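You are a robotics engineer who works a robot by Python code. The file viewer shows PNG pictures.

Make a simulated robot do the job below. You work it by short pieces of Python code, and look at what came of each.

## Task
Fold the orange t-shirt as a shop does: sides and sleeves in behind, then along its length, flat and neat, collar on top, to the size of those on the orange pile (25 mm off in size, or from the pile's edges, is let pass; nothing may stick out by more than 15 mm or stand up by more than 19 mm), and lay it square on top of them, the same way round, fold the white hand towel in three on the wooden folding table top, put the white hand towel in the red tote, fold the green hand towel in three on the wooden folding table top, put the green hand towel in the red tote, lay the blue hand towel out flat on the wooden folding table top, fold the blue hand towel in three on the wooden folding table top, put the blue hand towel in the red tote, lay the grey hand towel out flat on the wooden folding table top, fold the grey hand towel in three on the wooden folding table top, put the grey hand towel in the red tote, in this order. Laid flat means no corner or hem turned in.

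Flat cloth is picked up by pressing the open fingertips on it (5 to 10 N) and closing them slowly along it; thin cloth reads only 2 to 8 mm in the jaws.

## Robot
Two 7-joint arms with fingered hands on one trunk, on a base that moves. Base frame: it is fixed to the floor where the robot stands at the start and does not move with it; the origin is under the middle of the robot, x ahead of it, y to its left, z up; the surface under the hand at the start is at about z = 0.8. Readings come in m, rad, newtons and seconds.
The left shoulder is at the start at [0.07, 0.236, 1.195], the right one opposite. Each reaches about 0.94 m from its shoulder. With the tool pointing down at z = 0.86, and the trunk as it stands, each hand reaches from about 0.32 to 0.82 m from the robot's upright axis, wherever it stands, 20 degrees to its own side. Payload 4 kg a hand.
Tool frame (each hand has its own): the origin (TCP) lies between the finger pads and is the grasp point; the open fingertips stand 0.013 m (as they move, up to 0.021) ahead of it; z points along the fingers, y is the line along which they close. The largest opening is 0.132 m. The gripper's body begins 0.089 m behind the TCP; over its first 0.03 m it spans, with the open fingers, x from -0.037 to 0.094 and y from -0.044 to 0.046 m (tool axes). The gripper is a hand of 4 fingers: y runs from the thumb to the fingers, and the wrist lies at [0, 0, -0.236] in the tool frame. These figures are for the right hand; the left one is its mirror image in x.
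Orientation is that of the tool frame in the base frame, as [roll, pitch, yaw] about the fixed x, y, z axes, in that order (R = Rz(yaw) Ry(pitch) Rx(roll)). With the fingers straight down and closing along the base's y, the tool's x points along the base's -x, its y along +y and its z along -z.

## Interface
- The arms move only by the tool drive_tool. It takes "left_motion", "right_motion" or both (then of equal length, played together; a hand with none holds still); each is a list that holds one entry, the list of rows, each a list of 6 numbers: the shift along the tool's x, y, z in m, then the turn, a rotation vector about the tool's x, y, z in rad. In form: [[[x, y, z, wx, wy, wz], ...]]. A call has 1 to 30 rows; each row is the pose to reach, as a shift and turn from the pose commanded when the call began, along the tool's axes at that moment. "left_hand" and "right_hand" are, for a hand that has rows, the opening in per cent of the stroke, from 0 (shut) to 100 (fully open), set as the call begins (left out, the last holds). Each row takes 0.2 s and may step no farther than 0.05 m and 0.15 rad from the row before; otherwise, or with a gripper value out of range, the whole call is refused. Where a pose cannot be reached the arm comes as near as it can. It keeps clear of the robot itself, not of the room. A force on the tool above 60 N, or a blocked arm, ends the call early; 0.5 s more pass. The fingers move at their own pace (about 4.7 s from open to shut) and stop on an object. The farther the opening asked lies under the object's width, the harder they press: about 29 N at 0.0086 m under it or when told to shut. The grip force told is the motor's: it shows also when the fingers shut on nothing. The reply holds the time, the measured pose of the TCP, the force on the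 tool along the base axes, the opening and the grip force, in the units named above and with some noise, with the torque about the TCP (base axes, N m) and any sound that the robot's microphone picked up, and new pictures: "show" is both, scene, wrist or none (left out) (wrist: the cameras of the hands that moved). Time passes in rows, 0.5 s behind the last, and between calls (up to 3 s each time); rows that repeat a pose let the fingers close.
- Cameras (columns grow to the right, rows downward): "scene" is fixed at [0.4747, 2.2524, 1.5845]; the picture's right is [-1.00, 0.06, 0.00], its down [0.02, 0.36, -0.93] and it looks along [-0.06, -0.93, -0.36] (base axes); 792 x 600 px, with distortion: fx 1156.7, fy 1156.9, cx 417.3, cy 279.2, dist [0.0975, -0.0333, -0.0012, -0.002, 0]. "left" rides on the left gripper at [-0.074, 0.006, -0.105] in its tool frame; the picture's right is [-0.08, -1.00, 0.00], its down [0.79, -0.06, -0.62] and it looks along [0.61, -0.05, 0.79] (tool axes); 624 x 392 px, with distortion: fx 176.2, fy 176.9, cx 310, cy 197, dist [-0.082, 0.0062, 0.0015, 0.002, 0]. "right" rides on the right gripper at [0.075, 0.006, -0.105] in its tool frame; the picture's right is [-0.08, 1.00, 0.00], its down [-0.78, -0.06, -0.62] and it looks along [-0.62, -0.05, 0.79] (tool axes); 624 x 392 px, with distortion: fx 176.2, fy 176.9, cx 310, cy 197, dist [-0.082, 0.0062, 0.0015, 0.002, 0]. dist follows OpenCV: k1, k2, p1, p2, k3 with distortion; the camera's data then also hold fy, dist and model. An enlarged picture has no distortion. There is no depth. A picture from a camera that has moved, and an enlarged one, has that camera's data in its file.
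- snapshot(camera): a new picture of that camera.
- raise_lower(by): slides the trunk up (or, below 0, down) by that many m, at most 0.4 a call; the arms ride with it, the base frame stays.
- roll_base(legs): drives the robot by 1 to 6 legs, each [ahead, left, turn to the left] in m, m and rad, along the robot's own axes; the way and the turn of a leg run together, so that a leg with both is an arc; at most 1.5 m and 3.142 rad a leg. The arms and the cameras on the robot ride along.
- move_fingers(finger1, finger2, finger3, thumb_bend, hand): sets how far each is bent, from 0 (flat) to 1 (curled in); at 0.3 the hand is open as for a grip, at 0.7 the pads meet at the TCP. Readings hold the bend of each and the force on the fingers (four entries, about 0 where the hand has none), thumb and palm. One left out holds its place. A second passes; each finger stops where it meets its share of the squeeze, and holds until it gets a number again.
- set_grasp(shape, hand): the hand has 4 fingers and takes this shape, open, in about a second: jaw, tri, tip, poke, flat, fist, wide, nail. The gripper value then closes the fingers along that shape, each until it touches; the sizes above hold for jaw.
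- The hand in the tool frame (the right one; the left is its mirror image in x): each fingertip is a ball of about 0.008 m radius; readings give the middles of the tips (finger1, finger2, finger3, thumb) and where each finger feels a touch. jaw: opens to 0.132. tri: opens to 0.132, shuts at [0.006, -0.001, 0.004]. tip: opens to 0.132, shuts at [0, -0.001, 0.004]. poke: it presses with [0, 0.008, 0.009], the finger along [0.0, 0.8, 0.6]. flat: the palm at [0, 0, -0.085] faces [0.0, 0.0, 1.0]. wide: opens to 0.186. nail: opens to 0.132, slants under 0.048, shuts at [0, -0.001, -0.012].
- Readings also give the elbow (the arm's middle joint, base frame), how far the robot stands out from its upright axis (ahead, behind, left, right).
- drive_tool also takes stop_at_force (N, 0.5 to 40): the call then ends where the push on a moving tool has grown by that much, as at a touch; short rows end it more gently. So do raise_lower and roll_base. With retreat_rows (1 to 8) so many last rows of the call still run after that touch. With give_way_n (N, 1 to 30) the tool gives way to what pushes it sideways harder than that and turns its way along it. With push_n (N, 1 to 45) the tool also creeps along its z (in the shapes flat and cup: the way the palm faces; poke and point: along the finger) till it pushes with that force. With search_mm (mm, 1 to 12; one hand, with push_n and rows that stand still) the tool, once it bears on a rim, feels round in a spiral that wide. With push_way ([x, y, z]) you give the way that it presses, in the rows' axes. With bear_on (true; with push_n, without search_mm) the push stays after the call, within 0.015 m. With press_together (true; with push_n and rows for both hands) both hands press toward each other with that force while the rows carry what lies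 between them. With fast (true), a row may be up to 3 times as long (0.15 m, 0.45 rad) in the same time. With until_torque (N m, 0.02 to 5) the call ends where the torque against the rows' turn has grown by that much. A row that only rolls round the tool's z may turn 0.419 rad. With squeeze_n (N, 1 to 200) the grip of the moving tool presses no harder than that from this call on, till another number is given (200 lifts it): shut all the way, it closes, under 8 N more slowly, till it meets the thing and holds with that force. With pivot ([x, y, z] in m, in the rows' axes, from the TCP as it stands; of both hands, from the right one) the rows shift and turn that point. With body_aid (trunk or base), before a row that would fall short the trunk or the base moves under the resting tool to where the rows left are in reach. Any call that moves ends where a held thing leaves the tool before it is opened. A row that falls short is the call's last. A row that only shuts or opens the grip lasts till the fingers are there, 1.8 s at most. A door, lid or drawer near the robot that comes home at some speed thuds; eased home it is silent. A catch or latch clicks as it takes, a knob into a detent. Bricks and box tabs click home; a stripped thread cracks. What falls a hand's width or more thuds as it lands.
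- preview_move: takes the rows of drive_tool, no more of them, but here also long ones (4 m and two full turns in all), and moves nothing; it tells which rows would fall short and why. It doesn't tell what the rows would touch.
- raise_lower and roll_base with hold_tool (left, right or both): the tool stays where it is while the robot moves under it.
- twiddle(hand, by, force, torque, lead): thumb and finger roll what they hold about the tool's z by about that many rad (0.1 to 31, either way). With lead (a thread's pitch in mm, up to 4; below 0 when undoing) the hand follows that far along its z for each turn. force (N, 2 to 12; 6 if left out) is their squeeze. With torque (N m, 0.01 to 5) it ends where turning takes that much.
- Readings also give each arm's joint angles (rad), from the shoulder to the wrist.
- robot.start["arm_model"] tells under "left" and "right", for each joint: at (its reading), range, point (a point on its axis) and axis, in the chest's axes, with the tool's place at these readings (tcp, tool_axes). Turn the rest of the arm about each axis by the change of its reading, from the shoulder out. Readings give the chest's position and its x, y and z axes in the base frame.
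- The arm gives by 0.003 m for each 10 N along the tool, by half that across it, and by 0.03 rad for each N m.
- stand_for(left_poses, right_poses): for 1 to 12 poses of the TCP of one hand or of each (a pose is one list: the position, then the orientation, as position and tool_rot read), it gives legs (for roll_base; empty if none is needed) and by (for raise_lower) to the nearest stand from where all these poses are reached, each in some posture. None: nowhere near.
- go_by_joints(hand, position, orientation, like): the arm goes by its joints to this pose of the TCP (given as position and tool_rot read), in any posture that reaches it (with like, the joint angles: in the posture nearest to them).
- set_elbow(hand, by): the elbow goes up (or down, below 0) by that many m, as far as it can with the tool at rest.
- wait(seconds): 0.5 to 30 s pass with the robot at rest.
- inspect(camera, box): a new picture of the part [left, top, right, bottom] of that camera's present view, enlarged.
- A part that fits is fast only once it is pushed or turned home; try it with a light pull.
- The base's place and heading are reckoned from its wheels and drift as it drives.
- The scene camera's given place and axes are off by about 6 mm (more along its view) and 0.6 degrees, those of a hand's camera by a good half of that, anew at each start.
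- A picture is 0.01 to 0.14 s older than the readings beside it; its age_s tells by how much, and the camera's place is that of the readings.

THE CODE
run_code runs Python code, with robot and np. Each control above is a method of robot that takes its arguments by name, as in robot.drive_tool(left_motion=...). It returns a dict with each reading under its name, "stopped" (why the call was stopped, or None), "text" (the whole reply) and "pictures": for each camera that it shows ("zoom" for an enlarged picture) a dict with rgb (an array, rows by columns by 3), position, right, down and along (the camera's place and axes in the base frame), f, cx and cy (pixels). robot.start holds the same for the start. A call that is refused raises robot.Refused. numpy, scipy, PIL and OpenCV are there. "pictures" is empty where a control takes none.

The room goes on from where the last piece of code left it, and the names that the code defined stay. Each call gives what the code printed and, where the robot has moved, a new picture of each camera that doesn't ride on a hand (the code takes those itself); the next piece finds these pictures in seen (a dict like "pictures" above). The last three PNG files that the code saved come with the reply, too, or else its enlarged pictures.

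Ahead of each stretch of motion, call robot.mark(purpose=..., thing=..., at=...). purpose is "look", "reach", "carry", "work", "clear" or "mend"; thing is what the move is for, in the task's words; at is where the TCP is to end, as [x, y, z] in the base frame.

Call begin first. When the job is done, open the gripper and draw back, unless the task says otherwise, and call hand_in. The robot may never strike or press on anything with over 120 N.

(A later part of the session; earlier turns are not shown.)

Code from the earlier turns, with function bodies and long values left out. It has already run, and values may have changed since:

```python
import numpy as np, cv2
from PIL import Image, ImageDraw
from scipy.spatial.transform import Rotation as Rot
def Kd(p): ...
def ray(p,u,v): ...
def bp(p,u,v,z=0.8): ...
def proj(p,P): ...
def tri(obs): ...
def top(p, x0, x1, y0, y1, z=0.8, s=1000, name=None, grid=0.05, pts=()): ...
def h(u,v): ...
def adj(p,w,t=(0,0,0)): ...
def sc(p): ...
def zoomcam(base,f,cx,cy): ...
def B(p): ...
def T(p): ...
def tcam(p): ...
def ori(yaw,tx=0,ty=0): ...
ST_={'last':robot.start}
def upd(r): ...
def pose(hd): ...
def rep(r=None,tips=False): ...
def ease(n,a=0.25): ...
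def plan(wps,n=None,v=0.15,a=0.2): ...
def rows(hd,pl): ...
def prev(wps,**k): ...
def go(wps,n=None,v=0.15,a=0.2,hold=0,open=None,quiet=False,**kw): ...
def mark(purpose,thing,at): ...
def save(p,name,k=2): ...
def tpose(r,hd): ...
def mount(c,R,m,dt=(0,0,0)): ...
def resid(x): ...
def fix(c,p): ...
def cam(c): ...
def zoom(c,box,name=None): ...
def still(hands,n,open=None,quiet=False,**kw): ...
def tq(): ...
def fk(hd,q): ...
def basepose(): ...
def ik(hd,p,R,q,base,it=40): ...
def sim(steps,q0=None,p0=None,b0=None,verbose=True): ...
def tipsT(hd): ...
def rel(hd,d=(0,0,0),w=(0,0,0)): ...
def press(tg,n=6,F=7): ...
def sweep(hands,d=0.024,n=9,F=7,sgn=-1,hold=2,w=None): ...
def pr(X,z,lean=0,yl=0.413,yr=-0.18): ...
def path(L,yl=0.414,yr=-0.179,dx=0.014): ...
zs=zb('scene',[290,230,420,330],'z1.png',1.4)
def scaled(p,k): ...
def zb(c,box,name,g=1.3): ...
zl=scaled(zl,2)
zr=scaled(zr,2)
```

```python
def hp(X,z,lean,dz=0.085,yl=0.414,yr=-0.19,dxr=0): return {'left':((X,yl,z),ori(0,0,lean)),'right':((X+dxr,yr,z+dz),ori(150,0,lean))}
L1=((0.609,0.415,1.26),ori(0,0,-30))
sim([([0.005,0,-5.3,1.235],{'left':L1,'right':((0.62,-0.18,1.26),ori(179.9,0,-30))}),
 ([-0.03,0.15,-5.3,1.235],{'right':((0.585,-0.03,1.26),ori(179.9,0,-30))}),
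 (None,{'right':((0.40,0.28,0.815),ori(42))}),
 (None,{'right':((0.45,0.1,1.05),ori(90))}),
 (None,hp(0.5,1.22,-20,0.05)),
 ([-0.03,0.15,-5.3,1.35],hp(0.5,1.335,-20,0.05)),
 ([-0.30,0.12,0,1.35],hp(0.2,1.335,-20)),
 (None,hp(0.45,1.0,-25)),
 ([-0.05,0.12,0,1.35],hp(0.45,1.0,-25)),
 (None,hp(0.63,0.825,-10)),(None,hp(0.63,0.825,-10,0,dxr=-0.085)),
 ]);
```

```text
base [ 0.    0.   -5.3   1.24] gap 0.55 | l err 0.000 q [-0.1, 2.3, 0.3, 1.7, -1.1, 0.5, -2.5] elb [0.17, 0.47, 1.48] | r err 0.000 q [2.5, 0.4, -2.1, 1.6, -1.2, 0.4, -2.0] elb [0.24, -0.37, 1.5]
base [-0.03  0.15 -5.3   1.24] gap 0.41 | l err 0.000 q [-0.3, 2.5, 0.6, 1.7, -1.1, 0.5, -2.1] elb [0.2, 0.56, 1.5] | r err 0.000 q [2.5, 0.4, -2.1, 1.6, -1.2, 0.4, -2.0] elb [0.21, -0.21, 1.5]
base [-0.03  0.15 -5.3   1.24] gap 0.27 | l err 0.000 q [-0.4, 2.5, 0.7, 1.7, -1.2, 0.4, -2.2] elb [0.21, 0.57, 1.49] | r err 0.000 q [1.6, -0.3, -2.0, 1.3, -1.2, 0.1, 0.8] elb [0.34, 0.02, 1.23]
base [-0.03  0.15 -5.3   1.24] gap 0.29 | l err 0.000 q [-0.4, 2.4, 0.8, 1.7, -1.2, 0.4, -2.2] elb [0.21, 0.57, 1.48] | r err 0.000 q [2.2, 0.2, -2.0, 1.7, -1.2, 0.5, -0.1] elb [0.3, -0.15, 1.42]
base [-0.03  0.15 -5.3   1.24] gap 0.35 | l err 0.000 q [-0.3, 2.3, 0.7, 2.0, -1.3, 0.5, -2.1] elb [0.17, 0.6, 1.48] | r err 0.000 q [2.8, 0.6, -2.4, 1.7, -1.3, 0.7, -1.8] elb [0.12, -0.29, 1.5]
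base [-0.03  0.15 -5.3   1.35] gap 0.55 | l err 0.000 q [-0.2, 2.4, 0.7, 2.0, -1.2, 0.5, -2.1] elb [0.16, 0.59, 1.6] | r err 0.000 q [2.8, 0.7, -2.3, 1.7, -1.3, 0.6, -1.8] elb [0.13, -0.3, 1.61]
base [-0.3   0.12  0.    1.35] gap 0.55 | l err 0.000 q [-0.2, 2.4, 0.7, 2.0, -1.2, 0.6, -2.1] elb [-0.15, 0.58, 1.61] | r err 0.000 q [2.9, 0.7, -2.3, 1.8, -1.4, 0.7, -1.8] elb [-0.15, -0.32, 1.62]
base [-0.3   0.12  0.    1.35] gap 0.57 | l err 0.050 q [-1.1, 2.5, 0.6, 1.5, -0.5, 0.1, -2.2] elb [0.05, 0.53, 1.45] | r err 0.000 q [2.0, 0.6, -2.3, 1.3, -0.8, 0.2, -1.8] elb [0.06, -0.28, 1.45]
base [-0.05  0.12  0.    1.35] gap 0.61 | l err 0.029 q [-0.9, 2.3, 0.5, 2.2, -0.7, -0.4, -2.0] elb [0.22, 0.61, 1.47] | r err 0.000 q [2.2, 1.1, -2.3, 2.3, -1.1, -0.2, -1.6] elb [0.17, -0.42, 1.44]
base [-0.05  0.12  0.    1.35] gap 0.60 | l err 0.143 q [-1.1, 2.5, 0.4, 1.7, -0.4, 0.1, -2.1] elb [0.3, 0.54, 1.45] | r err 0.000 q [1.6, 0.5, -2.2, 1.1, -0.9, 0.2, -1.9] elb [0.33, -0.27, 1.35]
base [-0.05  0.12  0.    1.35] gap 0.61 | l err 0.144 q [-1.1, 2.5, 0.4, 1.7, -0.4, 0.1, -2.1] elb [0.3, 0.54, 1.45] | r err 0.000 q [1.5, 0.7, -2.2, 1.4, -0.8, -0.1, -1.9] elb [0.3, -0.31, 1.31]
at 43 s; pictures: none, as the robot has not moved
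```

```python
for zt in (1.19,1.13):
  print(zt)
  sim([([0.005,0,-5.3,zt],{'left':((0.609,0.415,1.25),ori(0,0,-30)),'right':((0.62,-0.18,1.25),ori(179.9,0,-30))}),
 ([-0.03,0.13,-5.3,zt],{'right':((0.585,-0.03,1.25),ori(179.9,0,-30))}),
 (None,{'right':((0.40,0.28,0.815),ori(42))}),
 (None,{'right':((0.45,0.1,1.05),ori(90))}),
 (None,hp(0.5,1.335,-50)),
 ([-0.32,0.10,-3,zt],hp(0.18,1.335,-50)),
 (None,hp(0.42,1.05,-35)),
 ([-0.02,0.10,-3,zt],hp(0.42,1.05,-15)),
 (None,hp(0.63,0.825,-10)),(None,hp(0.63,0.825,-10,0,dxr=-0.085)),
 ]);
```

```text
1.19
base [ 0.    0.   -5.3   1.19] gap 0.54 | l err 0.000 q [-0.1, 2.4, 0.3, 1.6, -1.1, 0.6, -2.5] elb [0.17, 0.45, 1.45] | r err 0.000 q [2.6, 0.3, -2.1, 1.5, -1.2, 0.5, -2.1] elb [0.23, -0.35, 1.46]
base [-0.03  0.13 -5.3   1.19] gap 0.40 | l err 0.000 q [-0.3, 2.5, 0.6, 1.6, -1.1, 0.5, -2.2] elb [0.19, 0.53, 1.46] | r err 0.000 q [2.6, 0.3, -2.1, 1.5, -1.2, 0.5, -2.0] elb [0.2, -0.21, 1.47]
base [-0.03  0.13 -5.3   1.19] gap 0.27 | l err 0.000 q [-0.4, 2.5, 0.7, 1.6, -1.2, 0.5, -2.3] elb [0.2, 0.54, 1.45] | r err 0.000 q [1.7, -0.4, -1.9, 1.3, -1.2, 0.2, 0.9] elb [0.34, 0.01, 1.21]
base [-0.03  0.13 -5.3   1.19] gap 0.29 | l err 0.000 q [-0.4, 2.5, 0.7, 1.6, -1.2, 0.5, -2.3] elb [0.2, 0.54, 1.45] | r err 0.000 q [2.3, 0.1, -1.9, 1.7, -1.2, 0.7, -0.1] elb [0.29, -0.15, 1.4]
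base [-0.03  0.13 -5.3   1.19] gap 0.33 | l err 0.000 q [0.1, 2.2, 0.8, 2.1, -1.3, 0.3, -2.1] elb [0.08, 0.61, 1.43] | r err 0.000 q [2.9, 0.7, -2.1, 1.6, -1.3, 0.4, -1.8] elb [0.07, -0.33, 1.46]
base [-0.32  0.1  -3.    1.19] gap 0.58 | l err 0.000 q [0.2, 2.2, 0.6, 2.1, -1.2, 0.4, -2.1] elb [-0.25, 0.59, 1.42] | r err 0.007 q [2.9, 0.8, -2.0, 1.7, -1.4, 0.4, -1.7] elb [-0.21, -0.37, 1.45]
base [-0.32  0.1  -3.    1.19] gap 0.58 | l err 0.000 q [-0.8, 2.5, 0.6, 1.6, -0.7, 0.1, -2.2] elb [-0.01, 0.52, 1.37] | r err 0.000 q [2.3, 0.5, -2.2, 1.3, -1.0, 0.2, -1.8] elb [-0.02, -0.3, 1.38]
base [-0.02  0.1  -3.    1.19] gap 0.58 | l err 0.000 q [-0.2, 2.1, 0.5, 2.3, -1.2, 0.3, -2.0] elb [0.14, 0.62, 1.37] | r err 0.000 q [2.7, 0.9, -2.1, 2.2, -1.4, 0.5, -1.5] elb [0.14, -0.4, 1.4]
base [-0.02  0.1  -3.    1.19] gap 0.58 | l err 0.001 q [-1.1, 2.5, 0.5, 1.5, -0.7, 0.3, -2.2] elb [0.35, 0.5, 1.29] | r err 0.000 q [2.0, 0.5, -2.3, 1.4, -1.0, 0.3, -1.8] elb [0.32, -0.3, 1.31]
base [-0.02  0.1  -3.    1.19] gap 0.58 | l err 0.001 q [-1.1, 2.5, 0.5, 1.5, -0.7, 0.3, -2.2] elb [0.35, 0.5, 1.29] | r err 0.000 q [1.9, 0.7, -2.3, 1.7, -1.0, 0.0, -1.7] elb [0.3, -0.36, 1.26]
1.13
base [ 0.    0.   -5.3   1.13] gap 0.52 | l err 0.000 q [-0.1, 2.5, 0.3, 1.4, -1.2, 0.7, -2.6] elb [0.17, 0.42, 1.41] | r err 0.000 q [2.6, 0.3, -2.1, 1.3, -1.3, 0.6, -2.2] elb [0.22, -0.32, 1.42]
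base [-0.03  0.13 -5.3   1.13] gap 0.39 | l err 0.000 q [-0.4, 2.5, 0.8, 1.4, -1.4, 0.6, -2.4] elb [0.21, 0.52, 1.4] | r err 0.000 q [2.7, 0.2, -2.2, 1.3, -1.2, 0.7, -2.2] elb [0.19, -0.17, 1.43]
base [-0.03  0.13 -5.3   1.13] gap 0.28 | l err 0.000 q [-0.4, 2.5, 0.8, 1.4, -1.4, 0.6, -2.4] elb [0.21, 0.52, 1.4] | r err 0.000 q [1.8, -0.4, -1.9, 1.4, -1.2, 0.3, 0.9] elb [0.33, 0.01, 1.21]
base [-0.03  0.13 -5.3   1.13] gap 0.30 | l err 0.000 q [-0.4, 2.5, 0.8, 1.4, -1.4, 0.6, -2.4] elb [0.21, 0.52, 1.4] | r err 0.000 q [2.4, 0.1, -2.0, 1.6, -1.2, 0.8, -0.2] elb [0.25, -0.13, 1.38]
base [-0.03  0.13 -5.3   1.13] gap 0.32 | l err 0.000 q [0.1, 2.3, 0.8, 1.9, -1.3, 0.4, -2.2] elb [0.08, 0.59, 1.39] | r err 0.000 q [2.9, 0.6, -2.1, 1.4, -1.4, 0.5, -2.0] elb [0.07, -0.29, 1.42]
base [-0.32  0.1  -3.    1.13] gap 0.56 | l err 0.000 q [0.2, 2.3, 0.7, 1.9, -1.3, 0.5, -2.2] elb [-0.26, 0.57, 1.39] | r err 0.027 q [2.9, 0.7, -2.0, 1.5, -1.4, 0.4, -1.8] elb [-0.21, -0.34, 1.41]
base [-0.32  0.1  -3.    1.13] gap 0.57 | l err 0.000 q [-0.7, 2.5, 0.6, 1.5, -0.8, 0.2, -2.3] elb [-0.03, 0.51, 1.34] | r err 0.000 q [2.3, 0.5, -2.2, 1.2, -1.1, 0.3, -1.9] elb [-0.03, -0.28, 1.34]
base [-0.02  0.1  -3.    1.13] gap 0.57 | l err 0.000 q [-0.1, 2.2, 0.6, 2.3, -1.3, 0.5, -2.1] elb [0.12, 0.61, 1.33] | r err 0.000 q [2.8, 0.8, -2.2, 2.0, -1.4, 0.7, -1.6] elb [0.12, -0.37, 1.37]
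base [-0.02  0.1  -3.    1.13] gap 0.57 | l err 0.000 q [-1.0, 2.5, 0.6, 1.5, -0.8, 0.3, -2.2] elb [0.33, 0.51, 1.26] | r err 0.000 q [2.1, 0.5, -2.3, 1.4, -1.0, 0.4, -1.8] elb [0.31, -0.29, 1.28]
base [-0.02  0.1  -3.    1.13] gap 0.57 | l err 0.000 q [-1.0, 2.5, 0.6, 1.5, -0.9, 0.3, -2.2] elb [0.33, 0.51, 1.25] | r err 0.000 q [2.0, 0.7, -2.3, 1.8, -1.0, 0.1, -1.6] elb [0.29, -0.36, 1.24]
at 43 s; pictures: none, as the robot has not moved
```

```python
def roll(X,Y,hd_deg,**kw):
    "straight to a stand given in the table frame"
    b=basepose();d=Rot.from_euler('z',-np.radians(b[2])).apply([X-b[0],Y-b[1],0]);a=np.radians(hd_deg-b[2])
    if abs(a)>1e-3:
        V=np.array([[np.sin(a),-(1-np.cos(a))],[1-np.cos(a),np.sin(a)]])/a;v=np.linalg.solve(V,d[:2])
    else: v=d[:2]
    r=upd(robot.roll_base(legs=[[float(v[0]),float(v[1]),float(a)]],**kw));rep();print('base now',basepose().round(3));return r
mark('mend','orange t-shirt',(0.40,0.28,0.83))
upd(robot.raise_lower(by=-0.13))
roll(-0.03,0.135,-5.3,hold_tool='left')
go({'right':[((0.45,0.10,1.03),ori(110,0,-8)),((0.385,0.255,0.90),ori(42))]},v=0.22,open=45)
zr=zb('right',None,'r.png',1.2)
zs=zb('scene',[250,190,450,345],'z1.png',1.3)
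zl=zb('left',[255,110,400,250],'l.png',1.4)
```

```text
t 48.8 stopped None base [-0.0467, 0.1315, -0.001] chest z 1.1946
  left [0.6081 0.4161 1.2198] z [ 0.5  -0.   -0.86] y [-0.  1. -0.] F [ 0.4  0.8 -0.2] w 0.0009 g 29.2 ff [0.0, 0.0, 0.1, 0.0, 0.0, 0.0] q [-0.27  2.55  0.5   1.72 -0.96  0.5  -2.12] elb [0.18 0.54 1.47]
  right [ 0.5865 -0.0419  1.2205] z [ 0.5  -0.   -0.87] y [-0. -1.  0.] F [ 0.3 -0.5 -0.1] w 0.0007 g 3.3 ff [0.1, 0.0, 0.0, 0.0, 0.0, 0.0] q [ 2.5   0.4  -2.03  1.58 -1.23  0.39 -2.06] elb [ 0.21 -0.23  1.45]
base now [-0.034  0.135 -5.307  1.195]
t 54.5 stopped None base [-0.0467, 0.1315, -0.001] chest z 1.1944
  left [0.608  0.4174 1.2201] z [ 0.5  -0.   -0.87] y [-0.    1.   -0.01] F [ 0.5  0.3 -0.3] w 0.0009 g 29.3 ff [0.1, 0.0, 0.1, 0.1, 0.0, 0.0] q [-0.27  2.55  0.5   1.72 -0.96  0.5  -2.12] elb [0.18 0.54 1.47]
  right [0.3858 0.2562 0.9003] z [ 0. -0. -1.] y [-0.67  0.74 -0.  ] F [ 0.1  0.4 -0.3] w 0.0598 g 0.0 ff [0.0, 0.1, 0.1, 0.0, 0.1, 0.1] q [ 1.88 -0.24 -1.82  1.54 -1.25  0.3   0.97] elb [ 0.34 -0.02  1.29]
at 55 s; pictures: scene, r.png, z1.png, l.png
```

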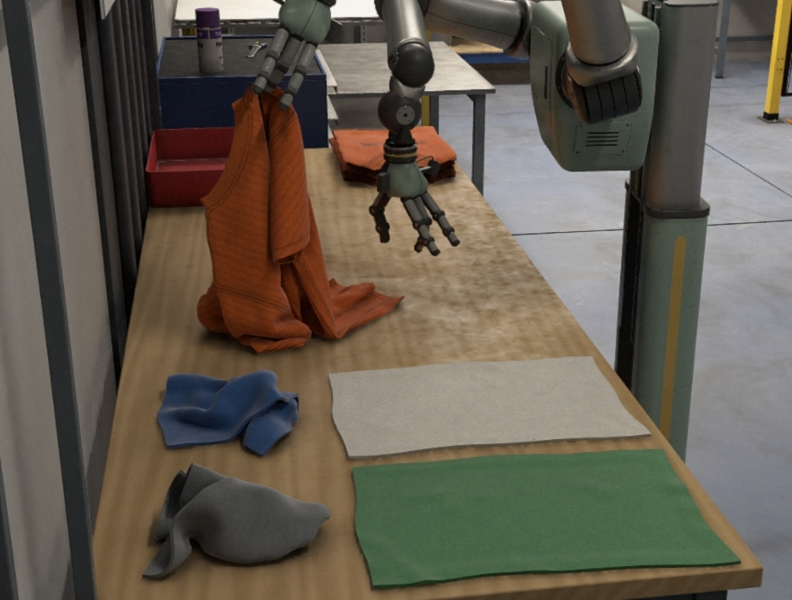

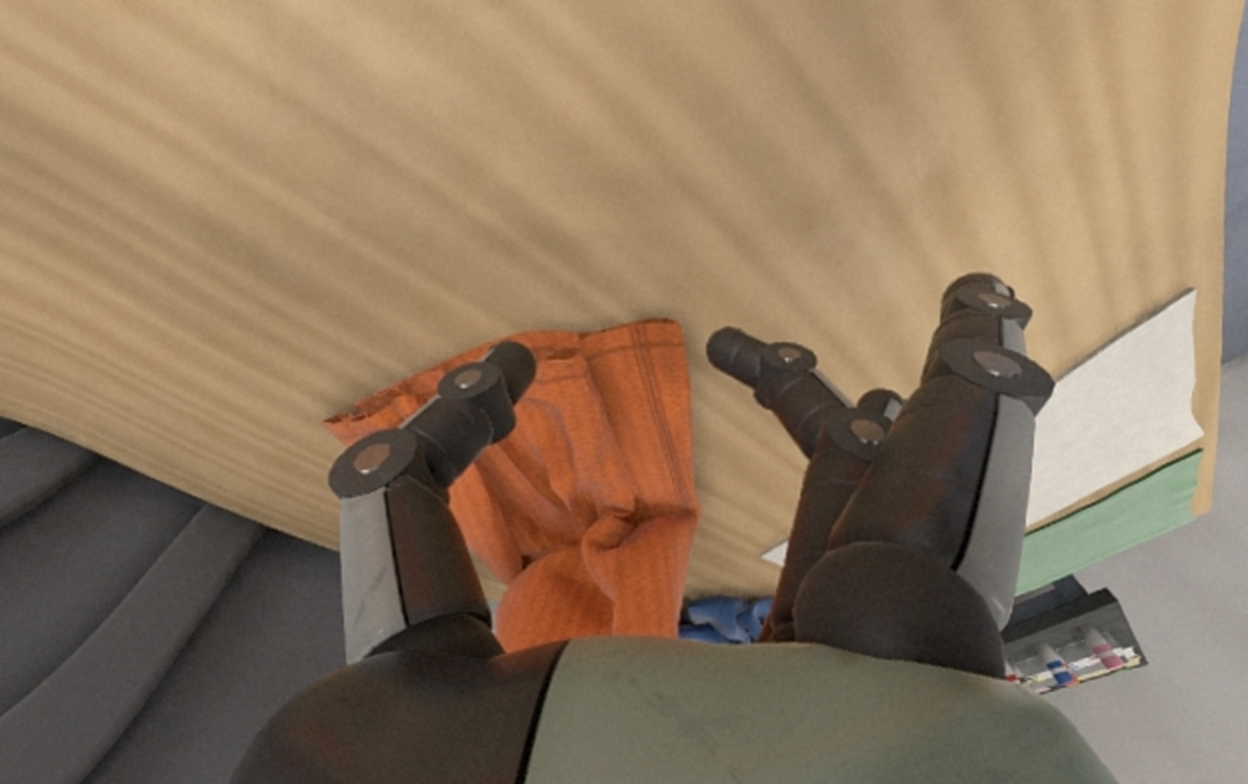

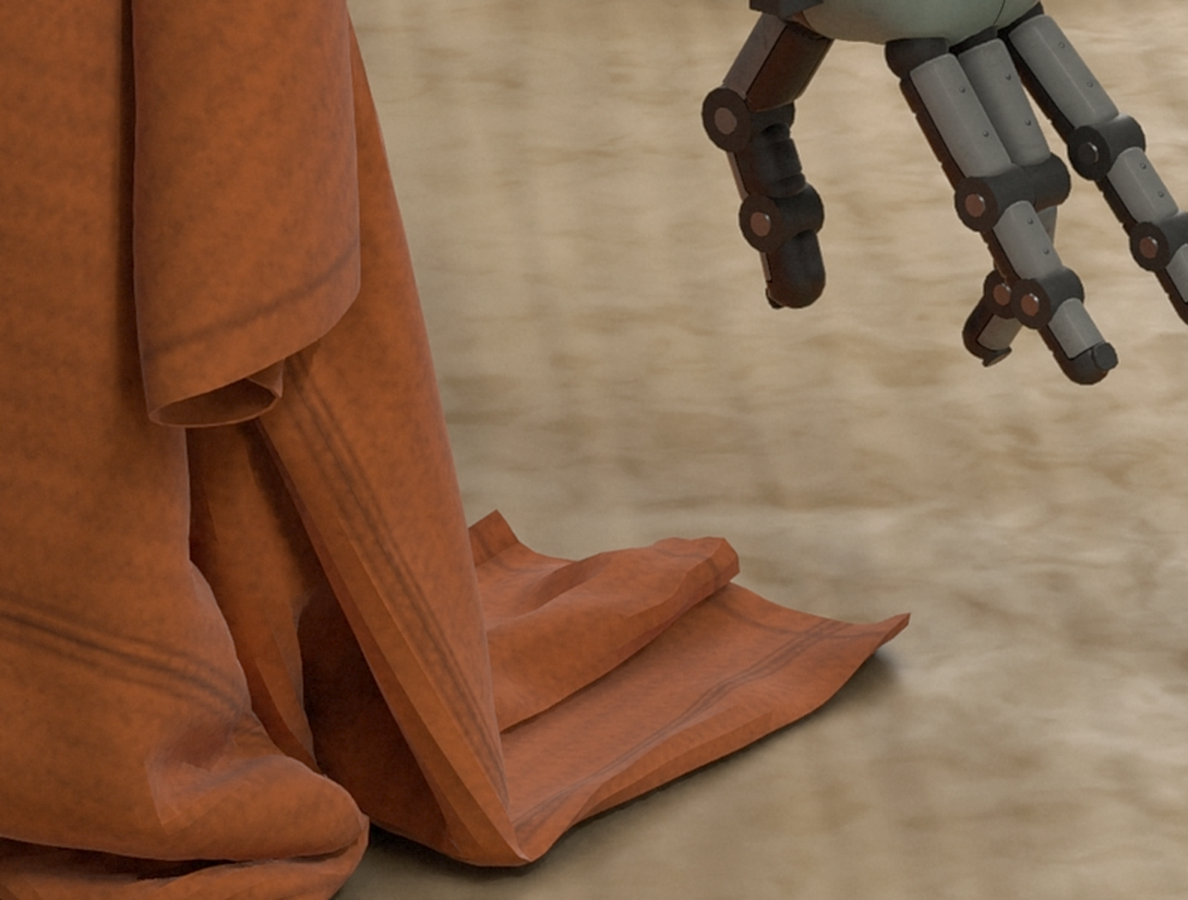

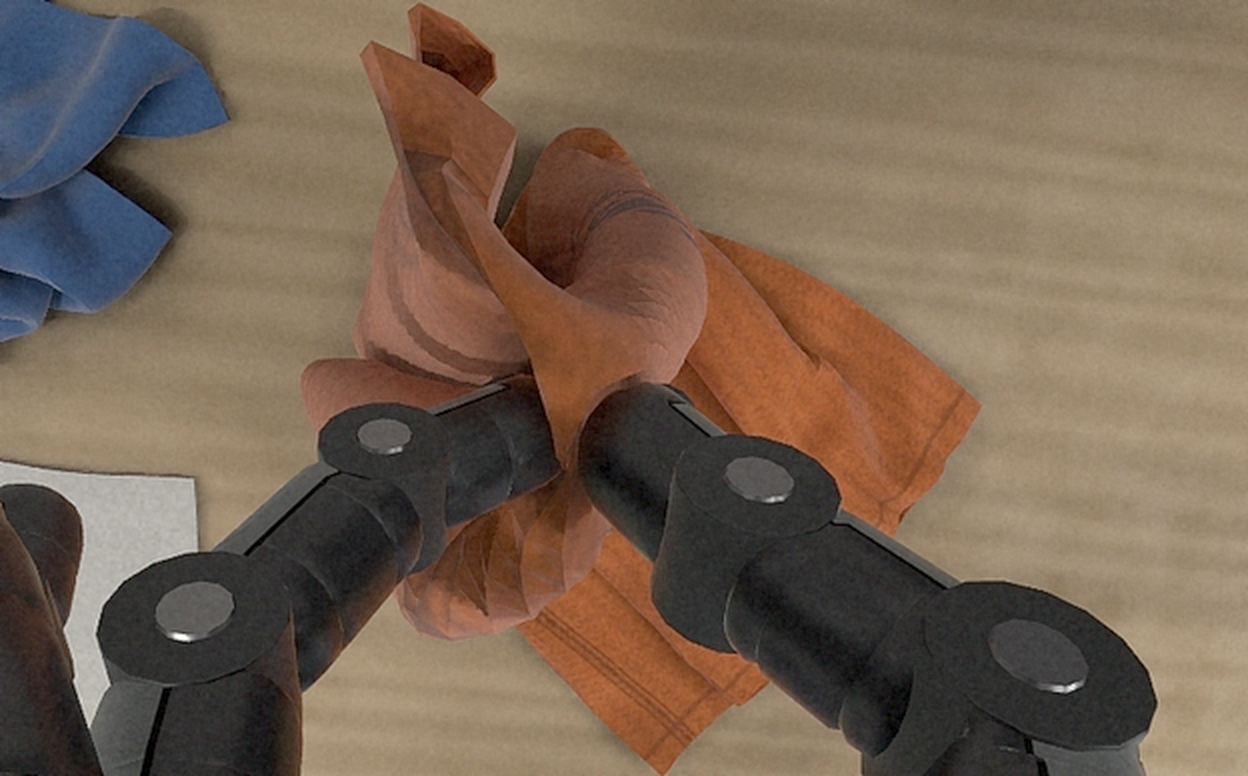

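```python
zr2=zb('right',[255,145,375,235],'r.png',1.3)
print([bp(zr,*a,0.807).round(4) for a in((678,322),(640,321),(582,335),(688,370),(692,430),(590,370),(605,420))])
print(tri([(zr,678,322),(zs,909,615),(zl,665,773)]))
```

```text
[array([0.3901, 0.3027, 0.807 ]), array([0.404 , 0.2837, 0.807 ]), array([0.4339, 0.2607, 0.807 ]), array([0.4121, 0.3326, 0.807 ]), array([0.4506, 0.3743, 0.807 ]), array([0.4528, 0.2799, 0.807 ]), array([0.4835, 0.3147, 0.807 ])]
(array([0.38396359, 0.2993244 , 0.81772733]), [np.float64(0.003302115273527792), np.float64(0.0021271233584581562), np.float64(0.004325633150116593)])
at 55 s; pictures: r.png
```

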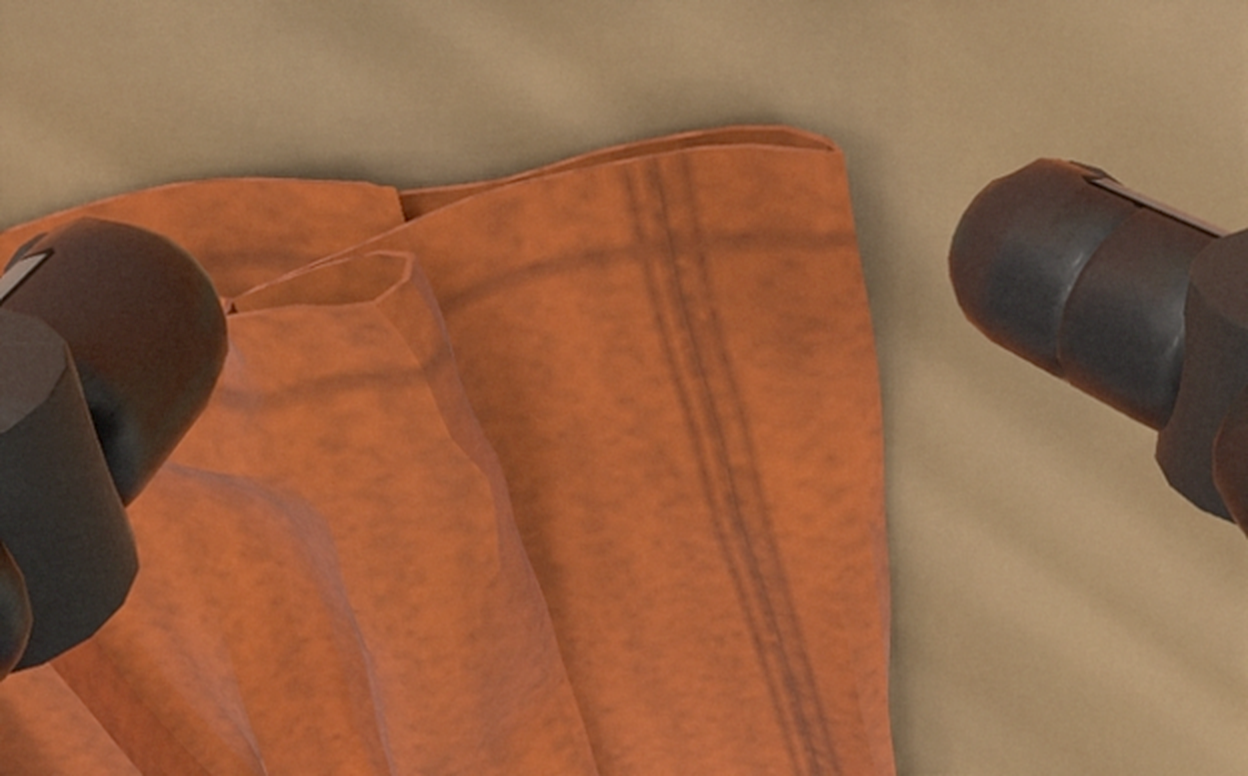

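```python
def oT(yaw,tilt=0,lean=(0,0)): return ori(yaw,*lean)*Rot.from_euler('x',np.radians(tilt))
O=oT(50,1.3)
go({'right':[((0.410,0.305,0.85),O),((0.415,0.3116,0.822),O)]},v=0.1,open=35,quiet=True)
press({'right':((0,0,0),(0,0,0))},n=5,F=8)
zr2=zb('right',[235,120,385,235],'r.png',1.3)
```

```text
t 57.8 stopped None base [-0.0467, 0.1315, -0.001] chest z 1.1948
  left [0.6081 0.4173 1.2199] z [ 0.5  -0.   -0.87] y [-0.    1.   -0.01] F [ 0.4  0.1 -0.2] w 0.0009 g 29.0 ff [0.0, 0.0, 0.0, 0.1, 0.0, 0.1] q [-0.27  2.55  0.5   1.72 -0.96  0.5  -2.12] elb [0.18 0.54 1.47]
  right [0.4122 0.3057 0.825 ] z [ 0.02 -0.01 -1.  ] y [-0.77  0.64 -0.02] F [ 0.2  0.2 -0.3] w 0.0462 g 0.1 ff [0.0, 0.0, 0.0, 0.0, 0.0, 0.0] q [ 1.52 -0.41 -1.71  1.11 -1.44 -0.    0.55] elb [0.33 0.03 1.18]
   left tool torque [ 0.03  0.1  -0.04] tool F [-0.3  0.1  0.4]
   right tool torque [-0.01  0.03 -0.  ] tool F [-0.3 -0.   0.3]
at 58 s; pictures: scene, r.png
```

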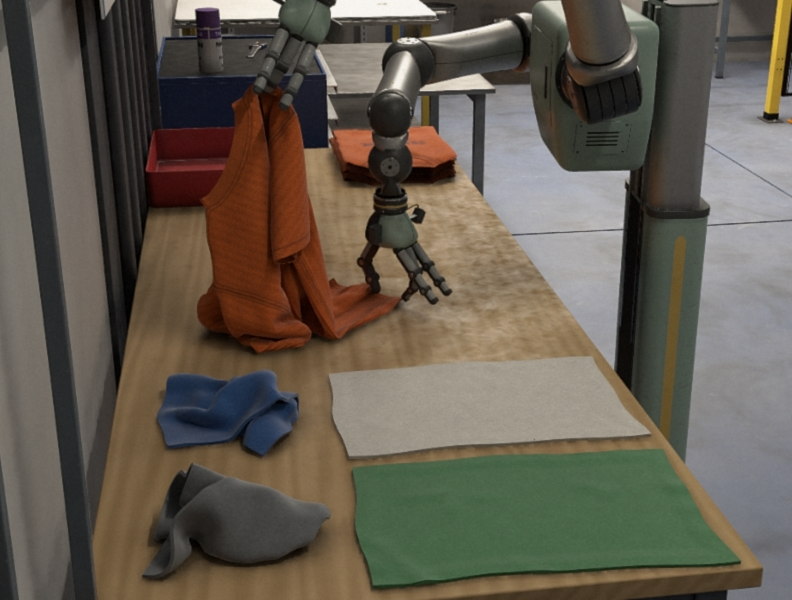

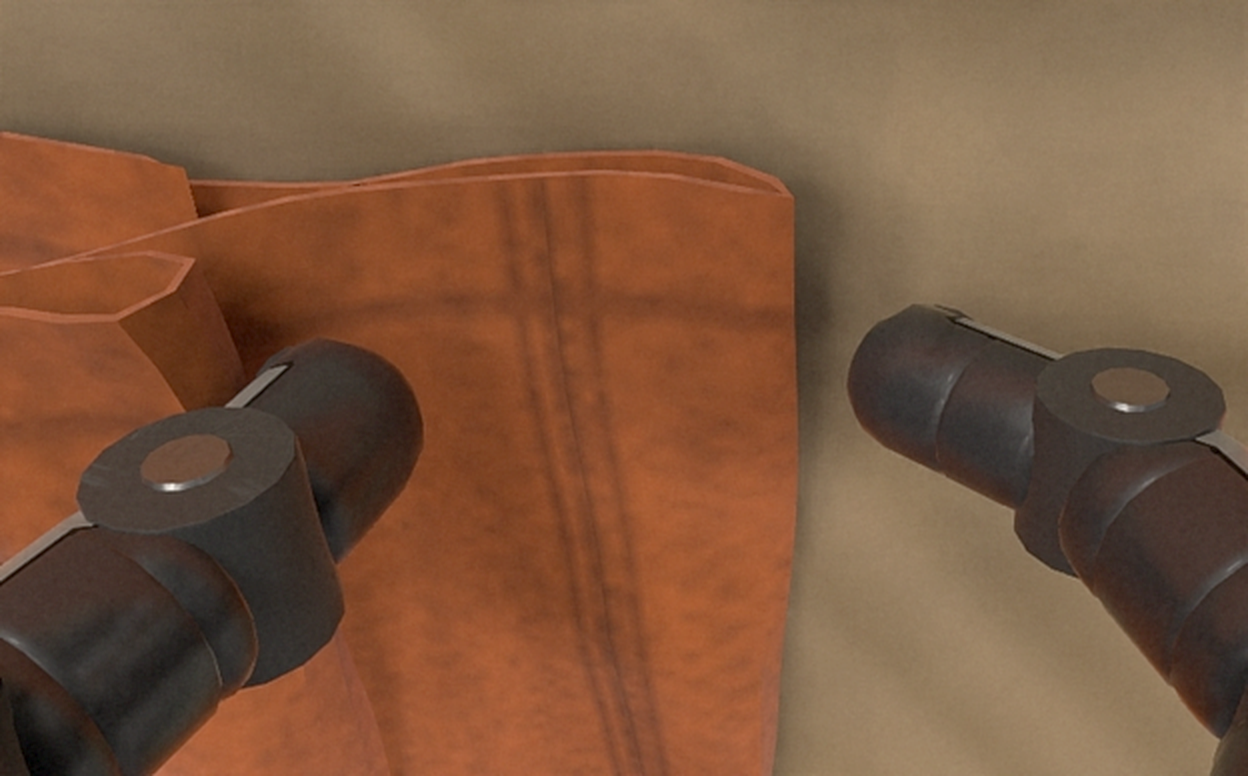

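```python
print(ST_['last']['text'][-500:])
r=upd(robot.roll_base(legs=[[0.01,0.04,0]],hold_tool='right',stop_at_force=12));rep()
```

```text
9, 0.0305, 0.0055], [-0.0228, 0.1012, -0.01], [0.0001, -0.0324, 0.003]]
right_joint angles: [1.525, -0.408, -1.71, 1.107, -1.445, -0.002, 0.553]
right_elbow: [0.3271, 0.065, 1.177]
right joints allow a turn about the tool's z of: [2.443, -3.491]
trunk travel left (down, up): [-0.674, 0.266]
robot x, y, heading: [-0.0467, 0.1315, -0.001]
stands out: [0.64, 0.29, 0.5, 0.31]
chest position: [-0.0443, 0.137, 1.1948]
chest axes: [[1.0, -0.0002, -0.0034], [0.0002, 1.0, -0.0021], [0.0034, 0.0021, 1.0]]
t 59.5 stopped None base [-0.0368, 0.1748, 0.001] chest z 1.1912
  left [0.6212 0.4569 1.2204] z [ 0.5  -0.   -0.87] y [-0.  1. -0.] F [ 0.4  0.4 -0.3] w 0.0009 g 29.6 ff [0.1, 0.0, 0.0, 0.1, 0.0, 0.0] q [-0.27  2.55  0.5   1.71 -0.96  0.51 -2.12] elb [0.19 0.58 1.47]
  right [0.412 0.307 0.825] z [ 0.01 -0.   -1.  ] y [-0.77  0.64 -0.01] F [0.2 0.2 0.2] w 0.0462 g 0.1 ff [0.0, 0.0, 0.0, 0.1, 0.1, 0.0] q [ 1.52 -0.27 -1.69  1.34 -1.46 -0.04  0.65] elb [0.36 0.03 1.17]
at 60 s; pictures: scene
```

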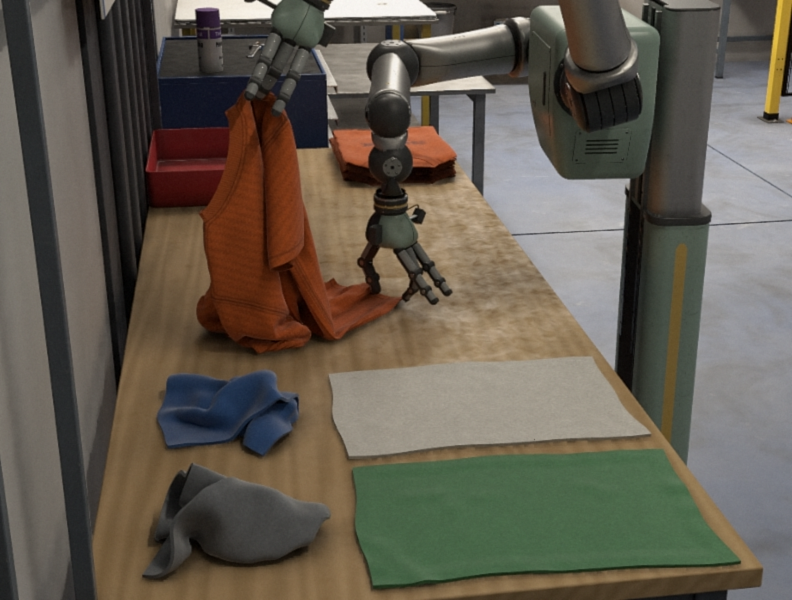

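```python
def relto(hd,p=None,O=None):
    q,R=pose(hd);d=np.zeros(3) if p is None else np.array(p)-q;w=np.zeros(3) if O is None else (R.inv()*O).as_rotvec()
    return [*R.inv().apply(d).tolist(),*w.tolist()]
def pressto(tg,n=5,F=7):
    r=upd(robot.drive_tool(**{hd+'_motion':[[relto(hd,*a)]*n] for hd,a in tg.items()},push_n=F));rep();tq();return r
pressto({'right':((0.4145,0.3095,0.823),O)},n=6,F=8);
```

```text
t 62.8 stopped None base [-0.0368, 0.1748, 0.001] chest z 1.1914
  left [0.6211 0.4579 1.2201] z [ 0.5  -0.   -0.87] y [-0.    1.   -0.01] F [ 0.3  0.5 -0.2] w 0.0009 g 29.4 ff [0.0, 0.1, 0.0, 0.1, 0.1, 0.1] q [-0.27  2.55  0.5   1.71 -0.96  0.51 -2.12] elb [0.19 0.58 1.47]
  right [0.4147 0.31   0.8131] z [ 0.02 -0.02 -1.  ] y [-0.77  0.64 -0.03] F [-0.5 -0.2  9.2] w 0.0469 g 0.1 ff [0.0, 2.0, 0.1, 0.0, 0.0, 0.0] q [ 1.51 -0.3  -1.71  1.3  -1.45 -0.05  0.63] elb [0.36 0.04 1.17]
   left tool torque [ 0.11  0.09 -0.05] tool F [-0.2  0.5  0.3]
   right tool torque [0.19 0.11 0.01] tool F [ 0.4  0.  -9.2]
at 63 s; pictures: scene
```

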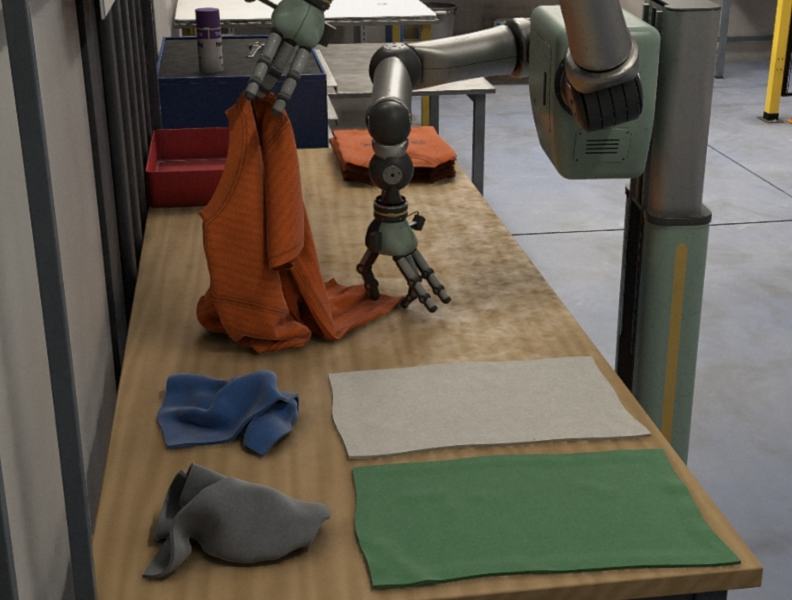

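```python
sweep(['right'],d=0.022,n=8,F=8,hold=5)
zr2=zb('right',[235,120,385,235],'r.png',1.3)
zs=zb('scene',[330,250,450,335],'z1.png',1.3)
```

```text
t 66.2 stopped None base [-0.0368, 0.1749, 0.001] chest z 1.1912
  left [0.6215 0.4579 1.2201] z [ 0.5  -0.   -0.87] y [-0.    1.   -0.01] F [ 0.5  0.5 -0.3] w 0.0009 g 28.9 ff [0.0, 0.1, 0.0, 0.0, 0.0, 0.0] q [-0.27  2.55  0.5   1.71 -0.96  0.51 -2.12] elb [0.19 0.58 1.47]
    tips [[-0.0227, 0.086, -0.0003], [0.0003, 0.0063, 0.0051], [0.0232, 0.078, 0.0039], [0.0001, -0.0109, 0.0014]] [0.16, 0.71, 0.27, 0.68]
  right [0.4321 0.2956 0.8145] z [ 0.02 -0.02 -1.  ] y [-0.77  0.64 -0.03] F [0.  0.2 6. ] w 0.0 g 28.8 ff [0.0, 1.1, 0.0, 0.0, 0.0, 0.1] q [ 1.52 -0.26 -1.71  1.29 -1.44 -0.04  0.58] elb [0.36 0.03 1.17]
    tips [[0.0231, 0.0945, -0.0048], [-0.0003, 0.0058, 0.0062], [-0.0232, 0.0948, -0.0059], [0.0005, -0.0102, 0.0034]] [0.09, 0.7, 0.09, 0.69]
at 67 s; pictures: scene, r.png, z1.png
```

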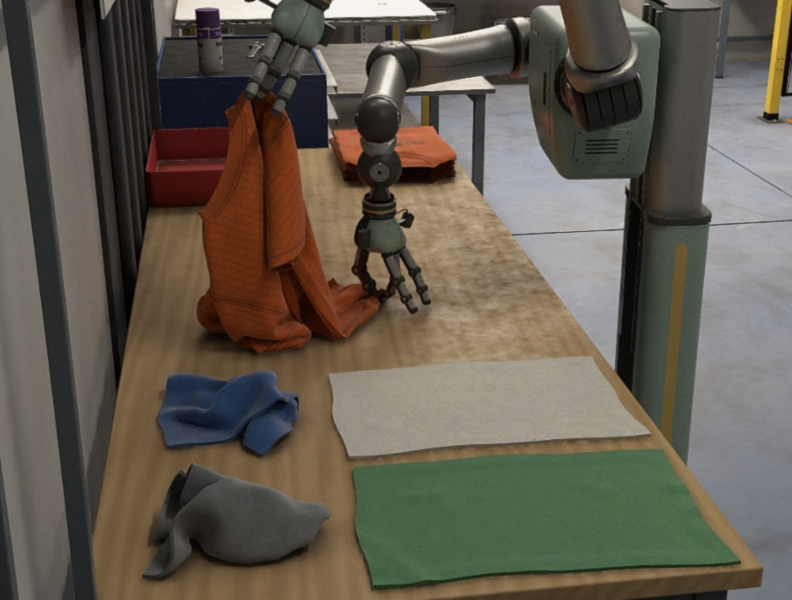

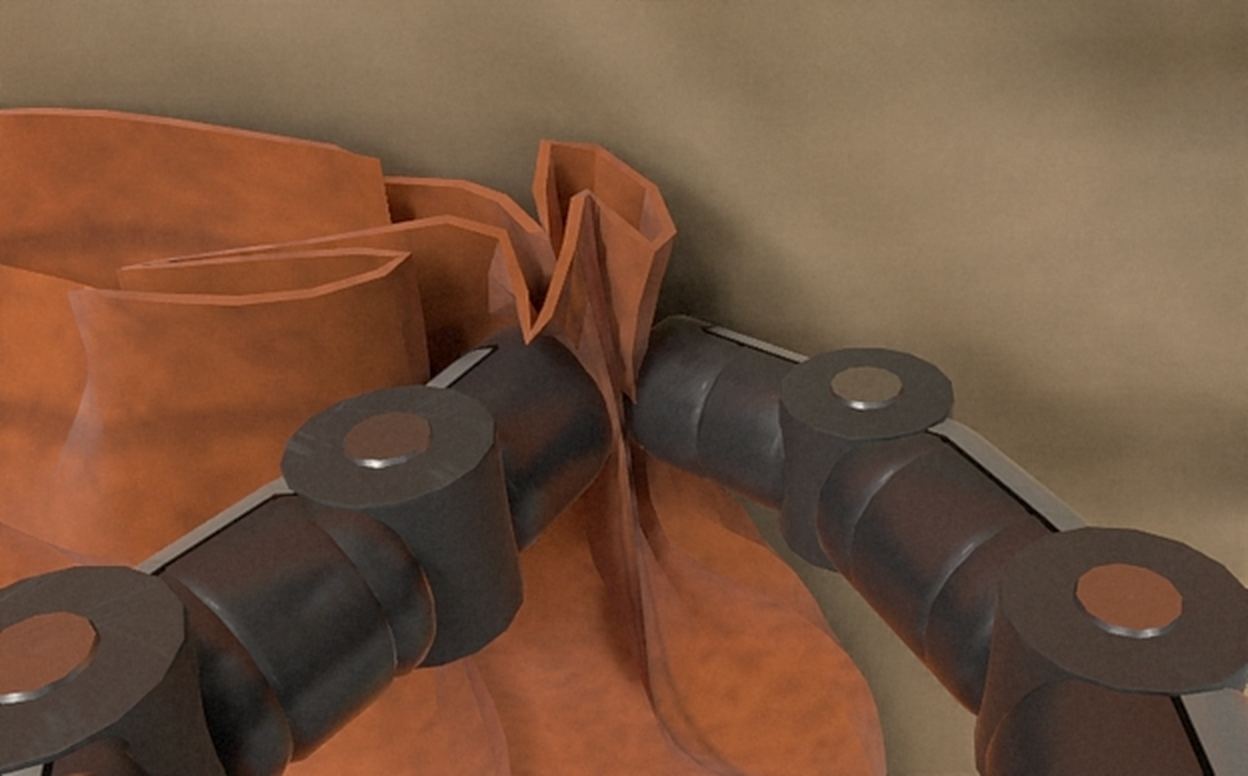

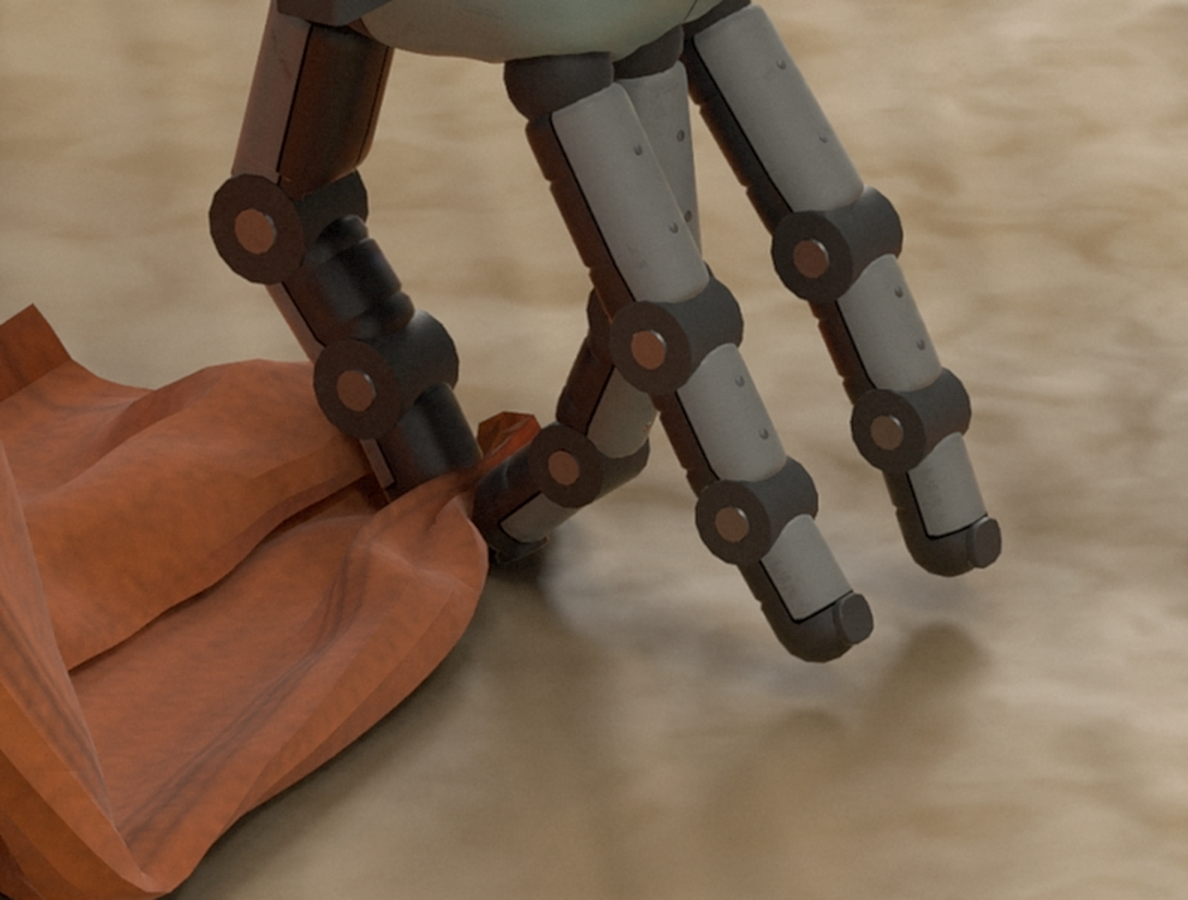

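```python
mark('work','orange t-shirt',(0.5,-0.16,1.40))
go({'right':[((0.433,0.29,0.85),None),((0.46,0.16,1.02),ori(80,0,-8)),((0.52,-0.03,1.20),ori(90,0,-25))],
    'left':[((0.618,0.457,1.225),None),((0.59,0.45,1.245),ori(0,0,-35)),((0.55,0.44,1.28),ori(0,0,-42))]},v=0.14)
zr=zb('right',None,'r.png',1.2)
zl=zb('left',None,'l.png',1.2)
```

```text
t 72.0 stopped None base [-0.0367, 0.1748, 0.001] chest z 1.1915
  left [0.5497 0.4391 1.2801] z [ 0.67 -0.   -0.74] y [-0.  1. -0.] F [ 0.1  0.3 -0.5] w 0.0009 g 28.9 ff [0.0, 0.1, 0.0, 0.0, 0.0, 0.1] q [-0.09  2.35  0.74  2.   -1.2   0.32 -2.02] elb [0.14 0.64 1.45]
  right [ 0.5213 -0.0311  1.1963] z [ 0.42  0.   -0.91] y [-0.91  0.01 -0.42] F [ 0.6 -0.3 -0.9] w 0.0 g 28.7 ff [0.0, 0.0, 0.0, 0.0, 0.1, 0.0] q [ 2.58  0.56 -2.02  1.84 -1.28  0.44 -0.41] elb [ 0.18 -0.24  1.45]
at 73 s; pictures: scene, r.png, l.png
```

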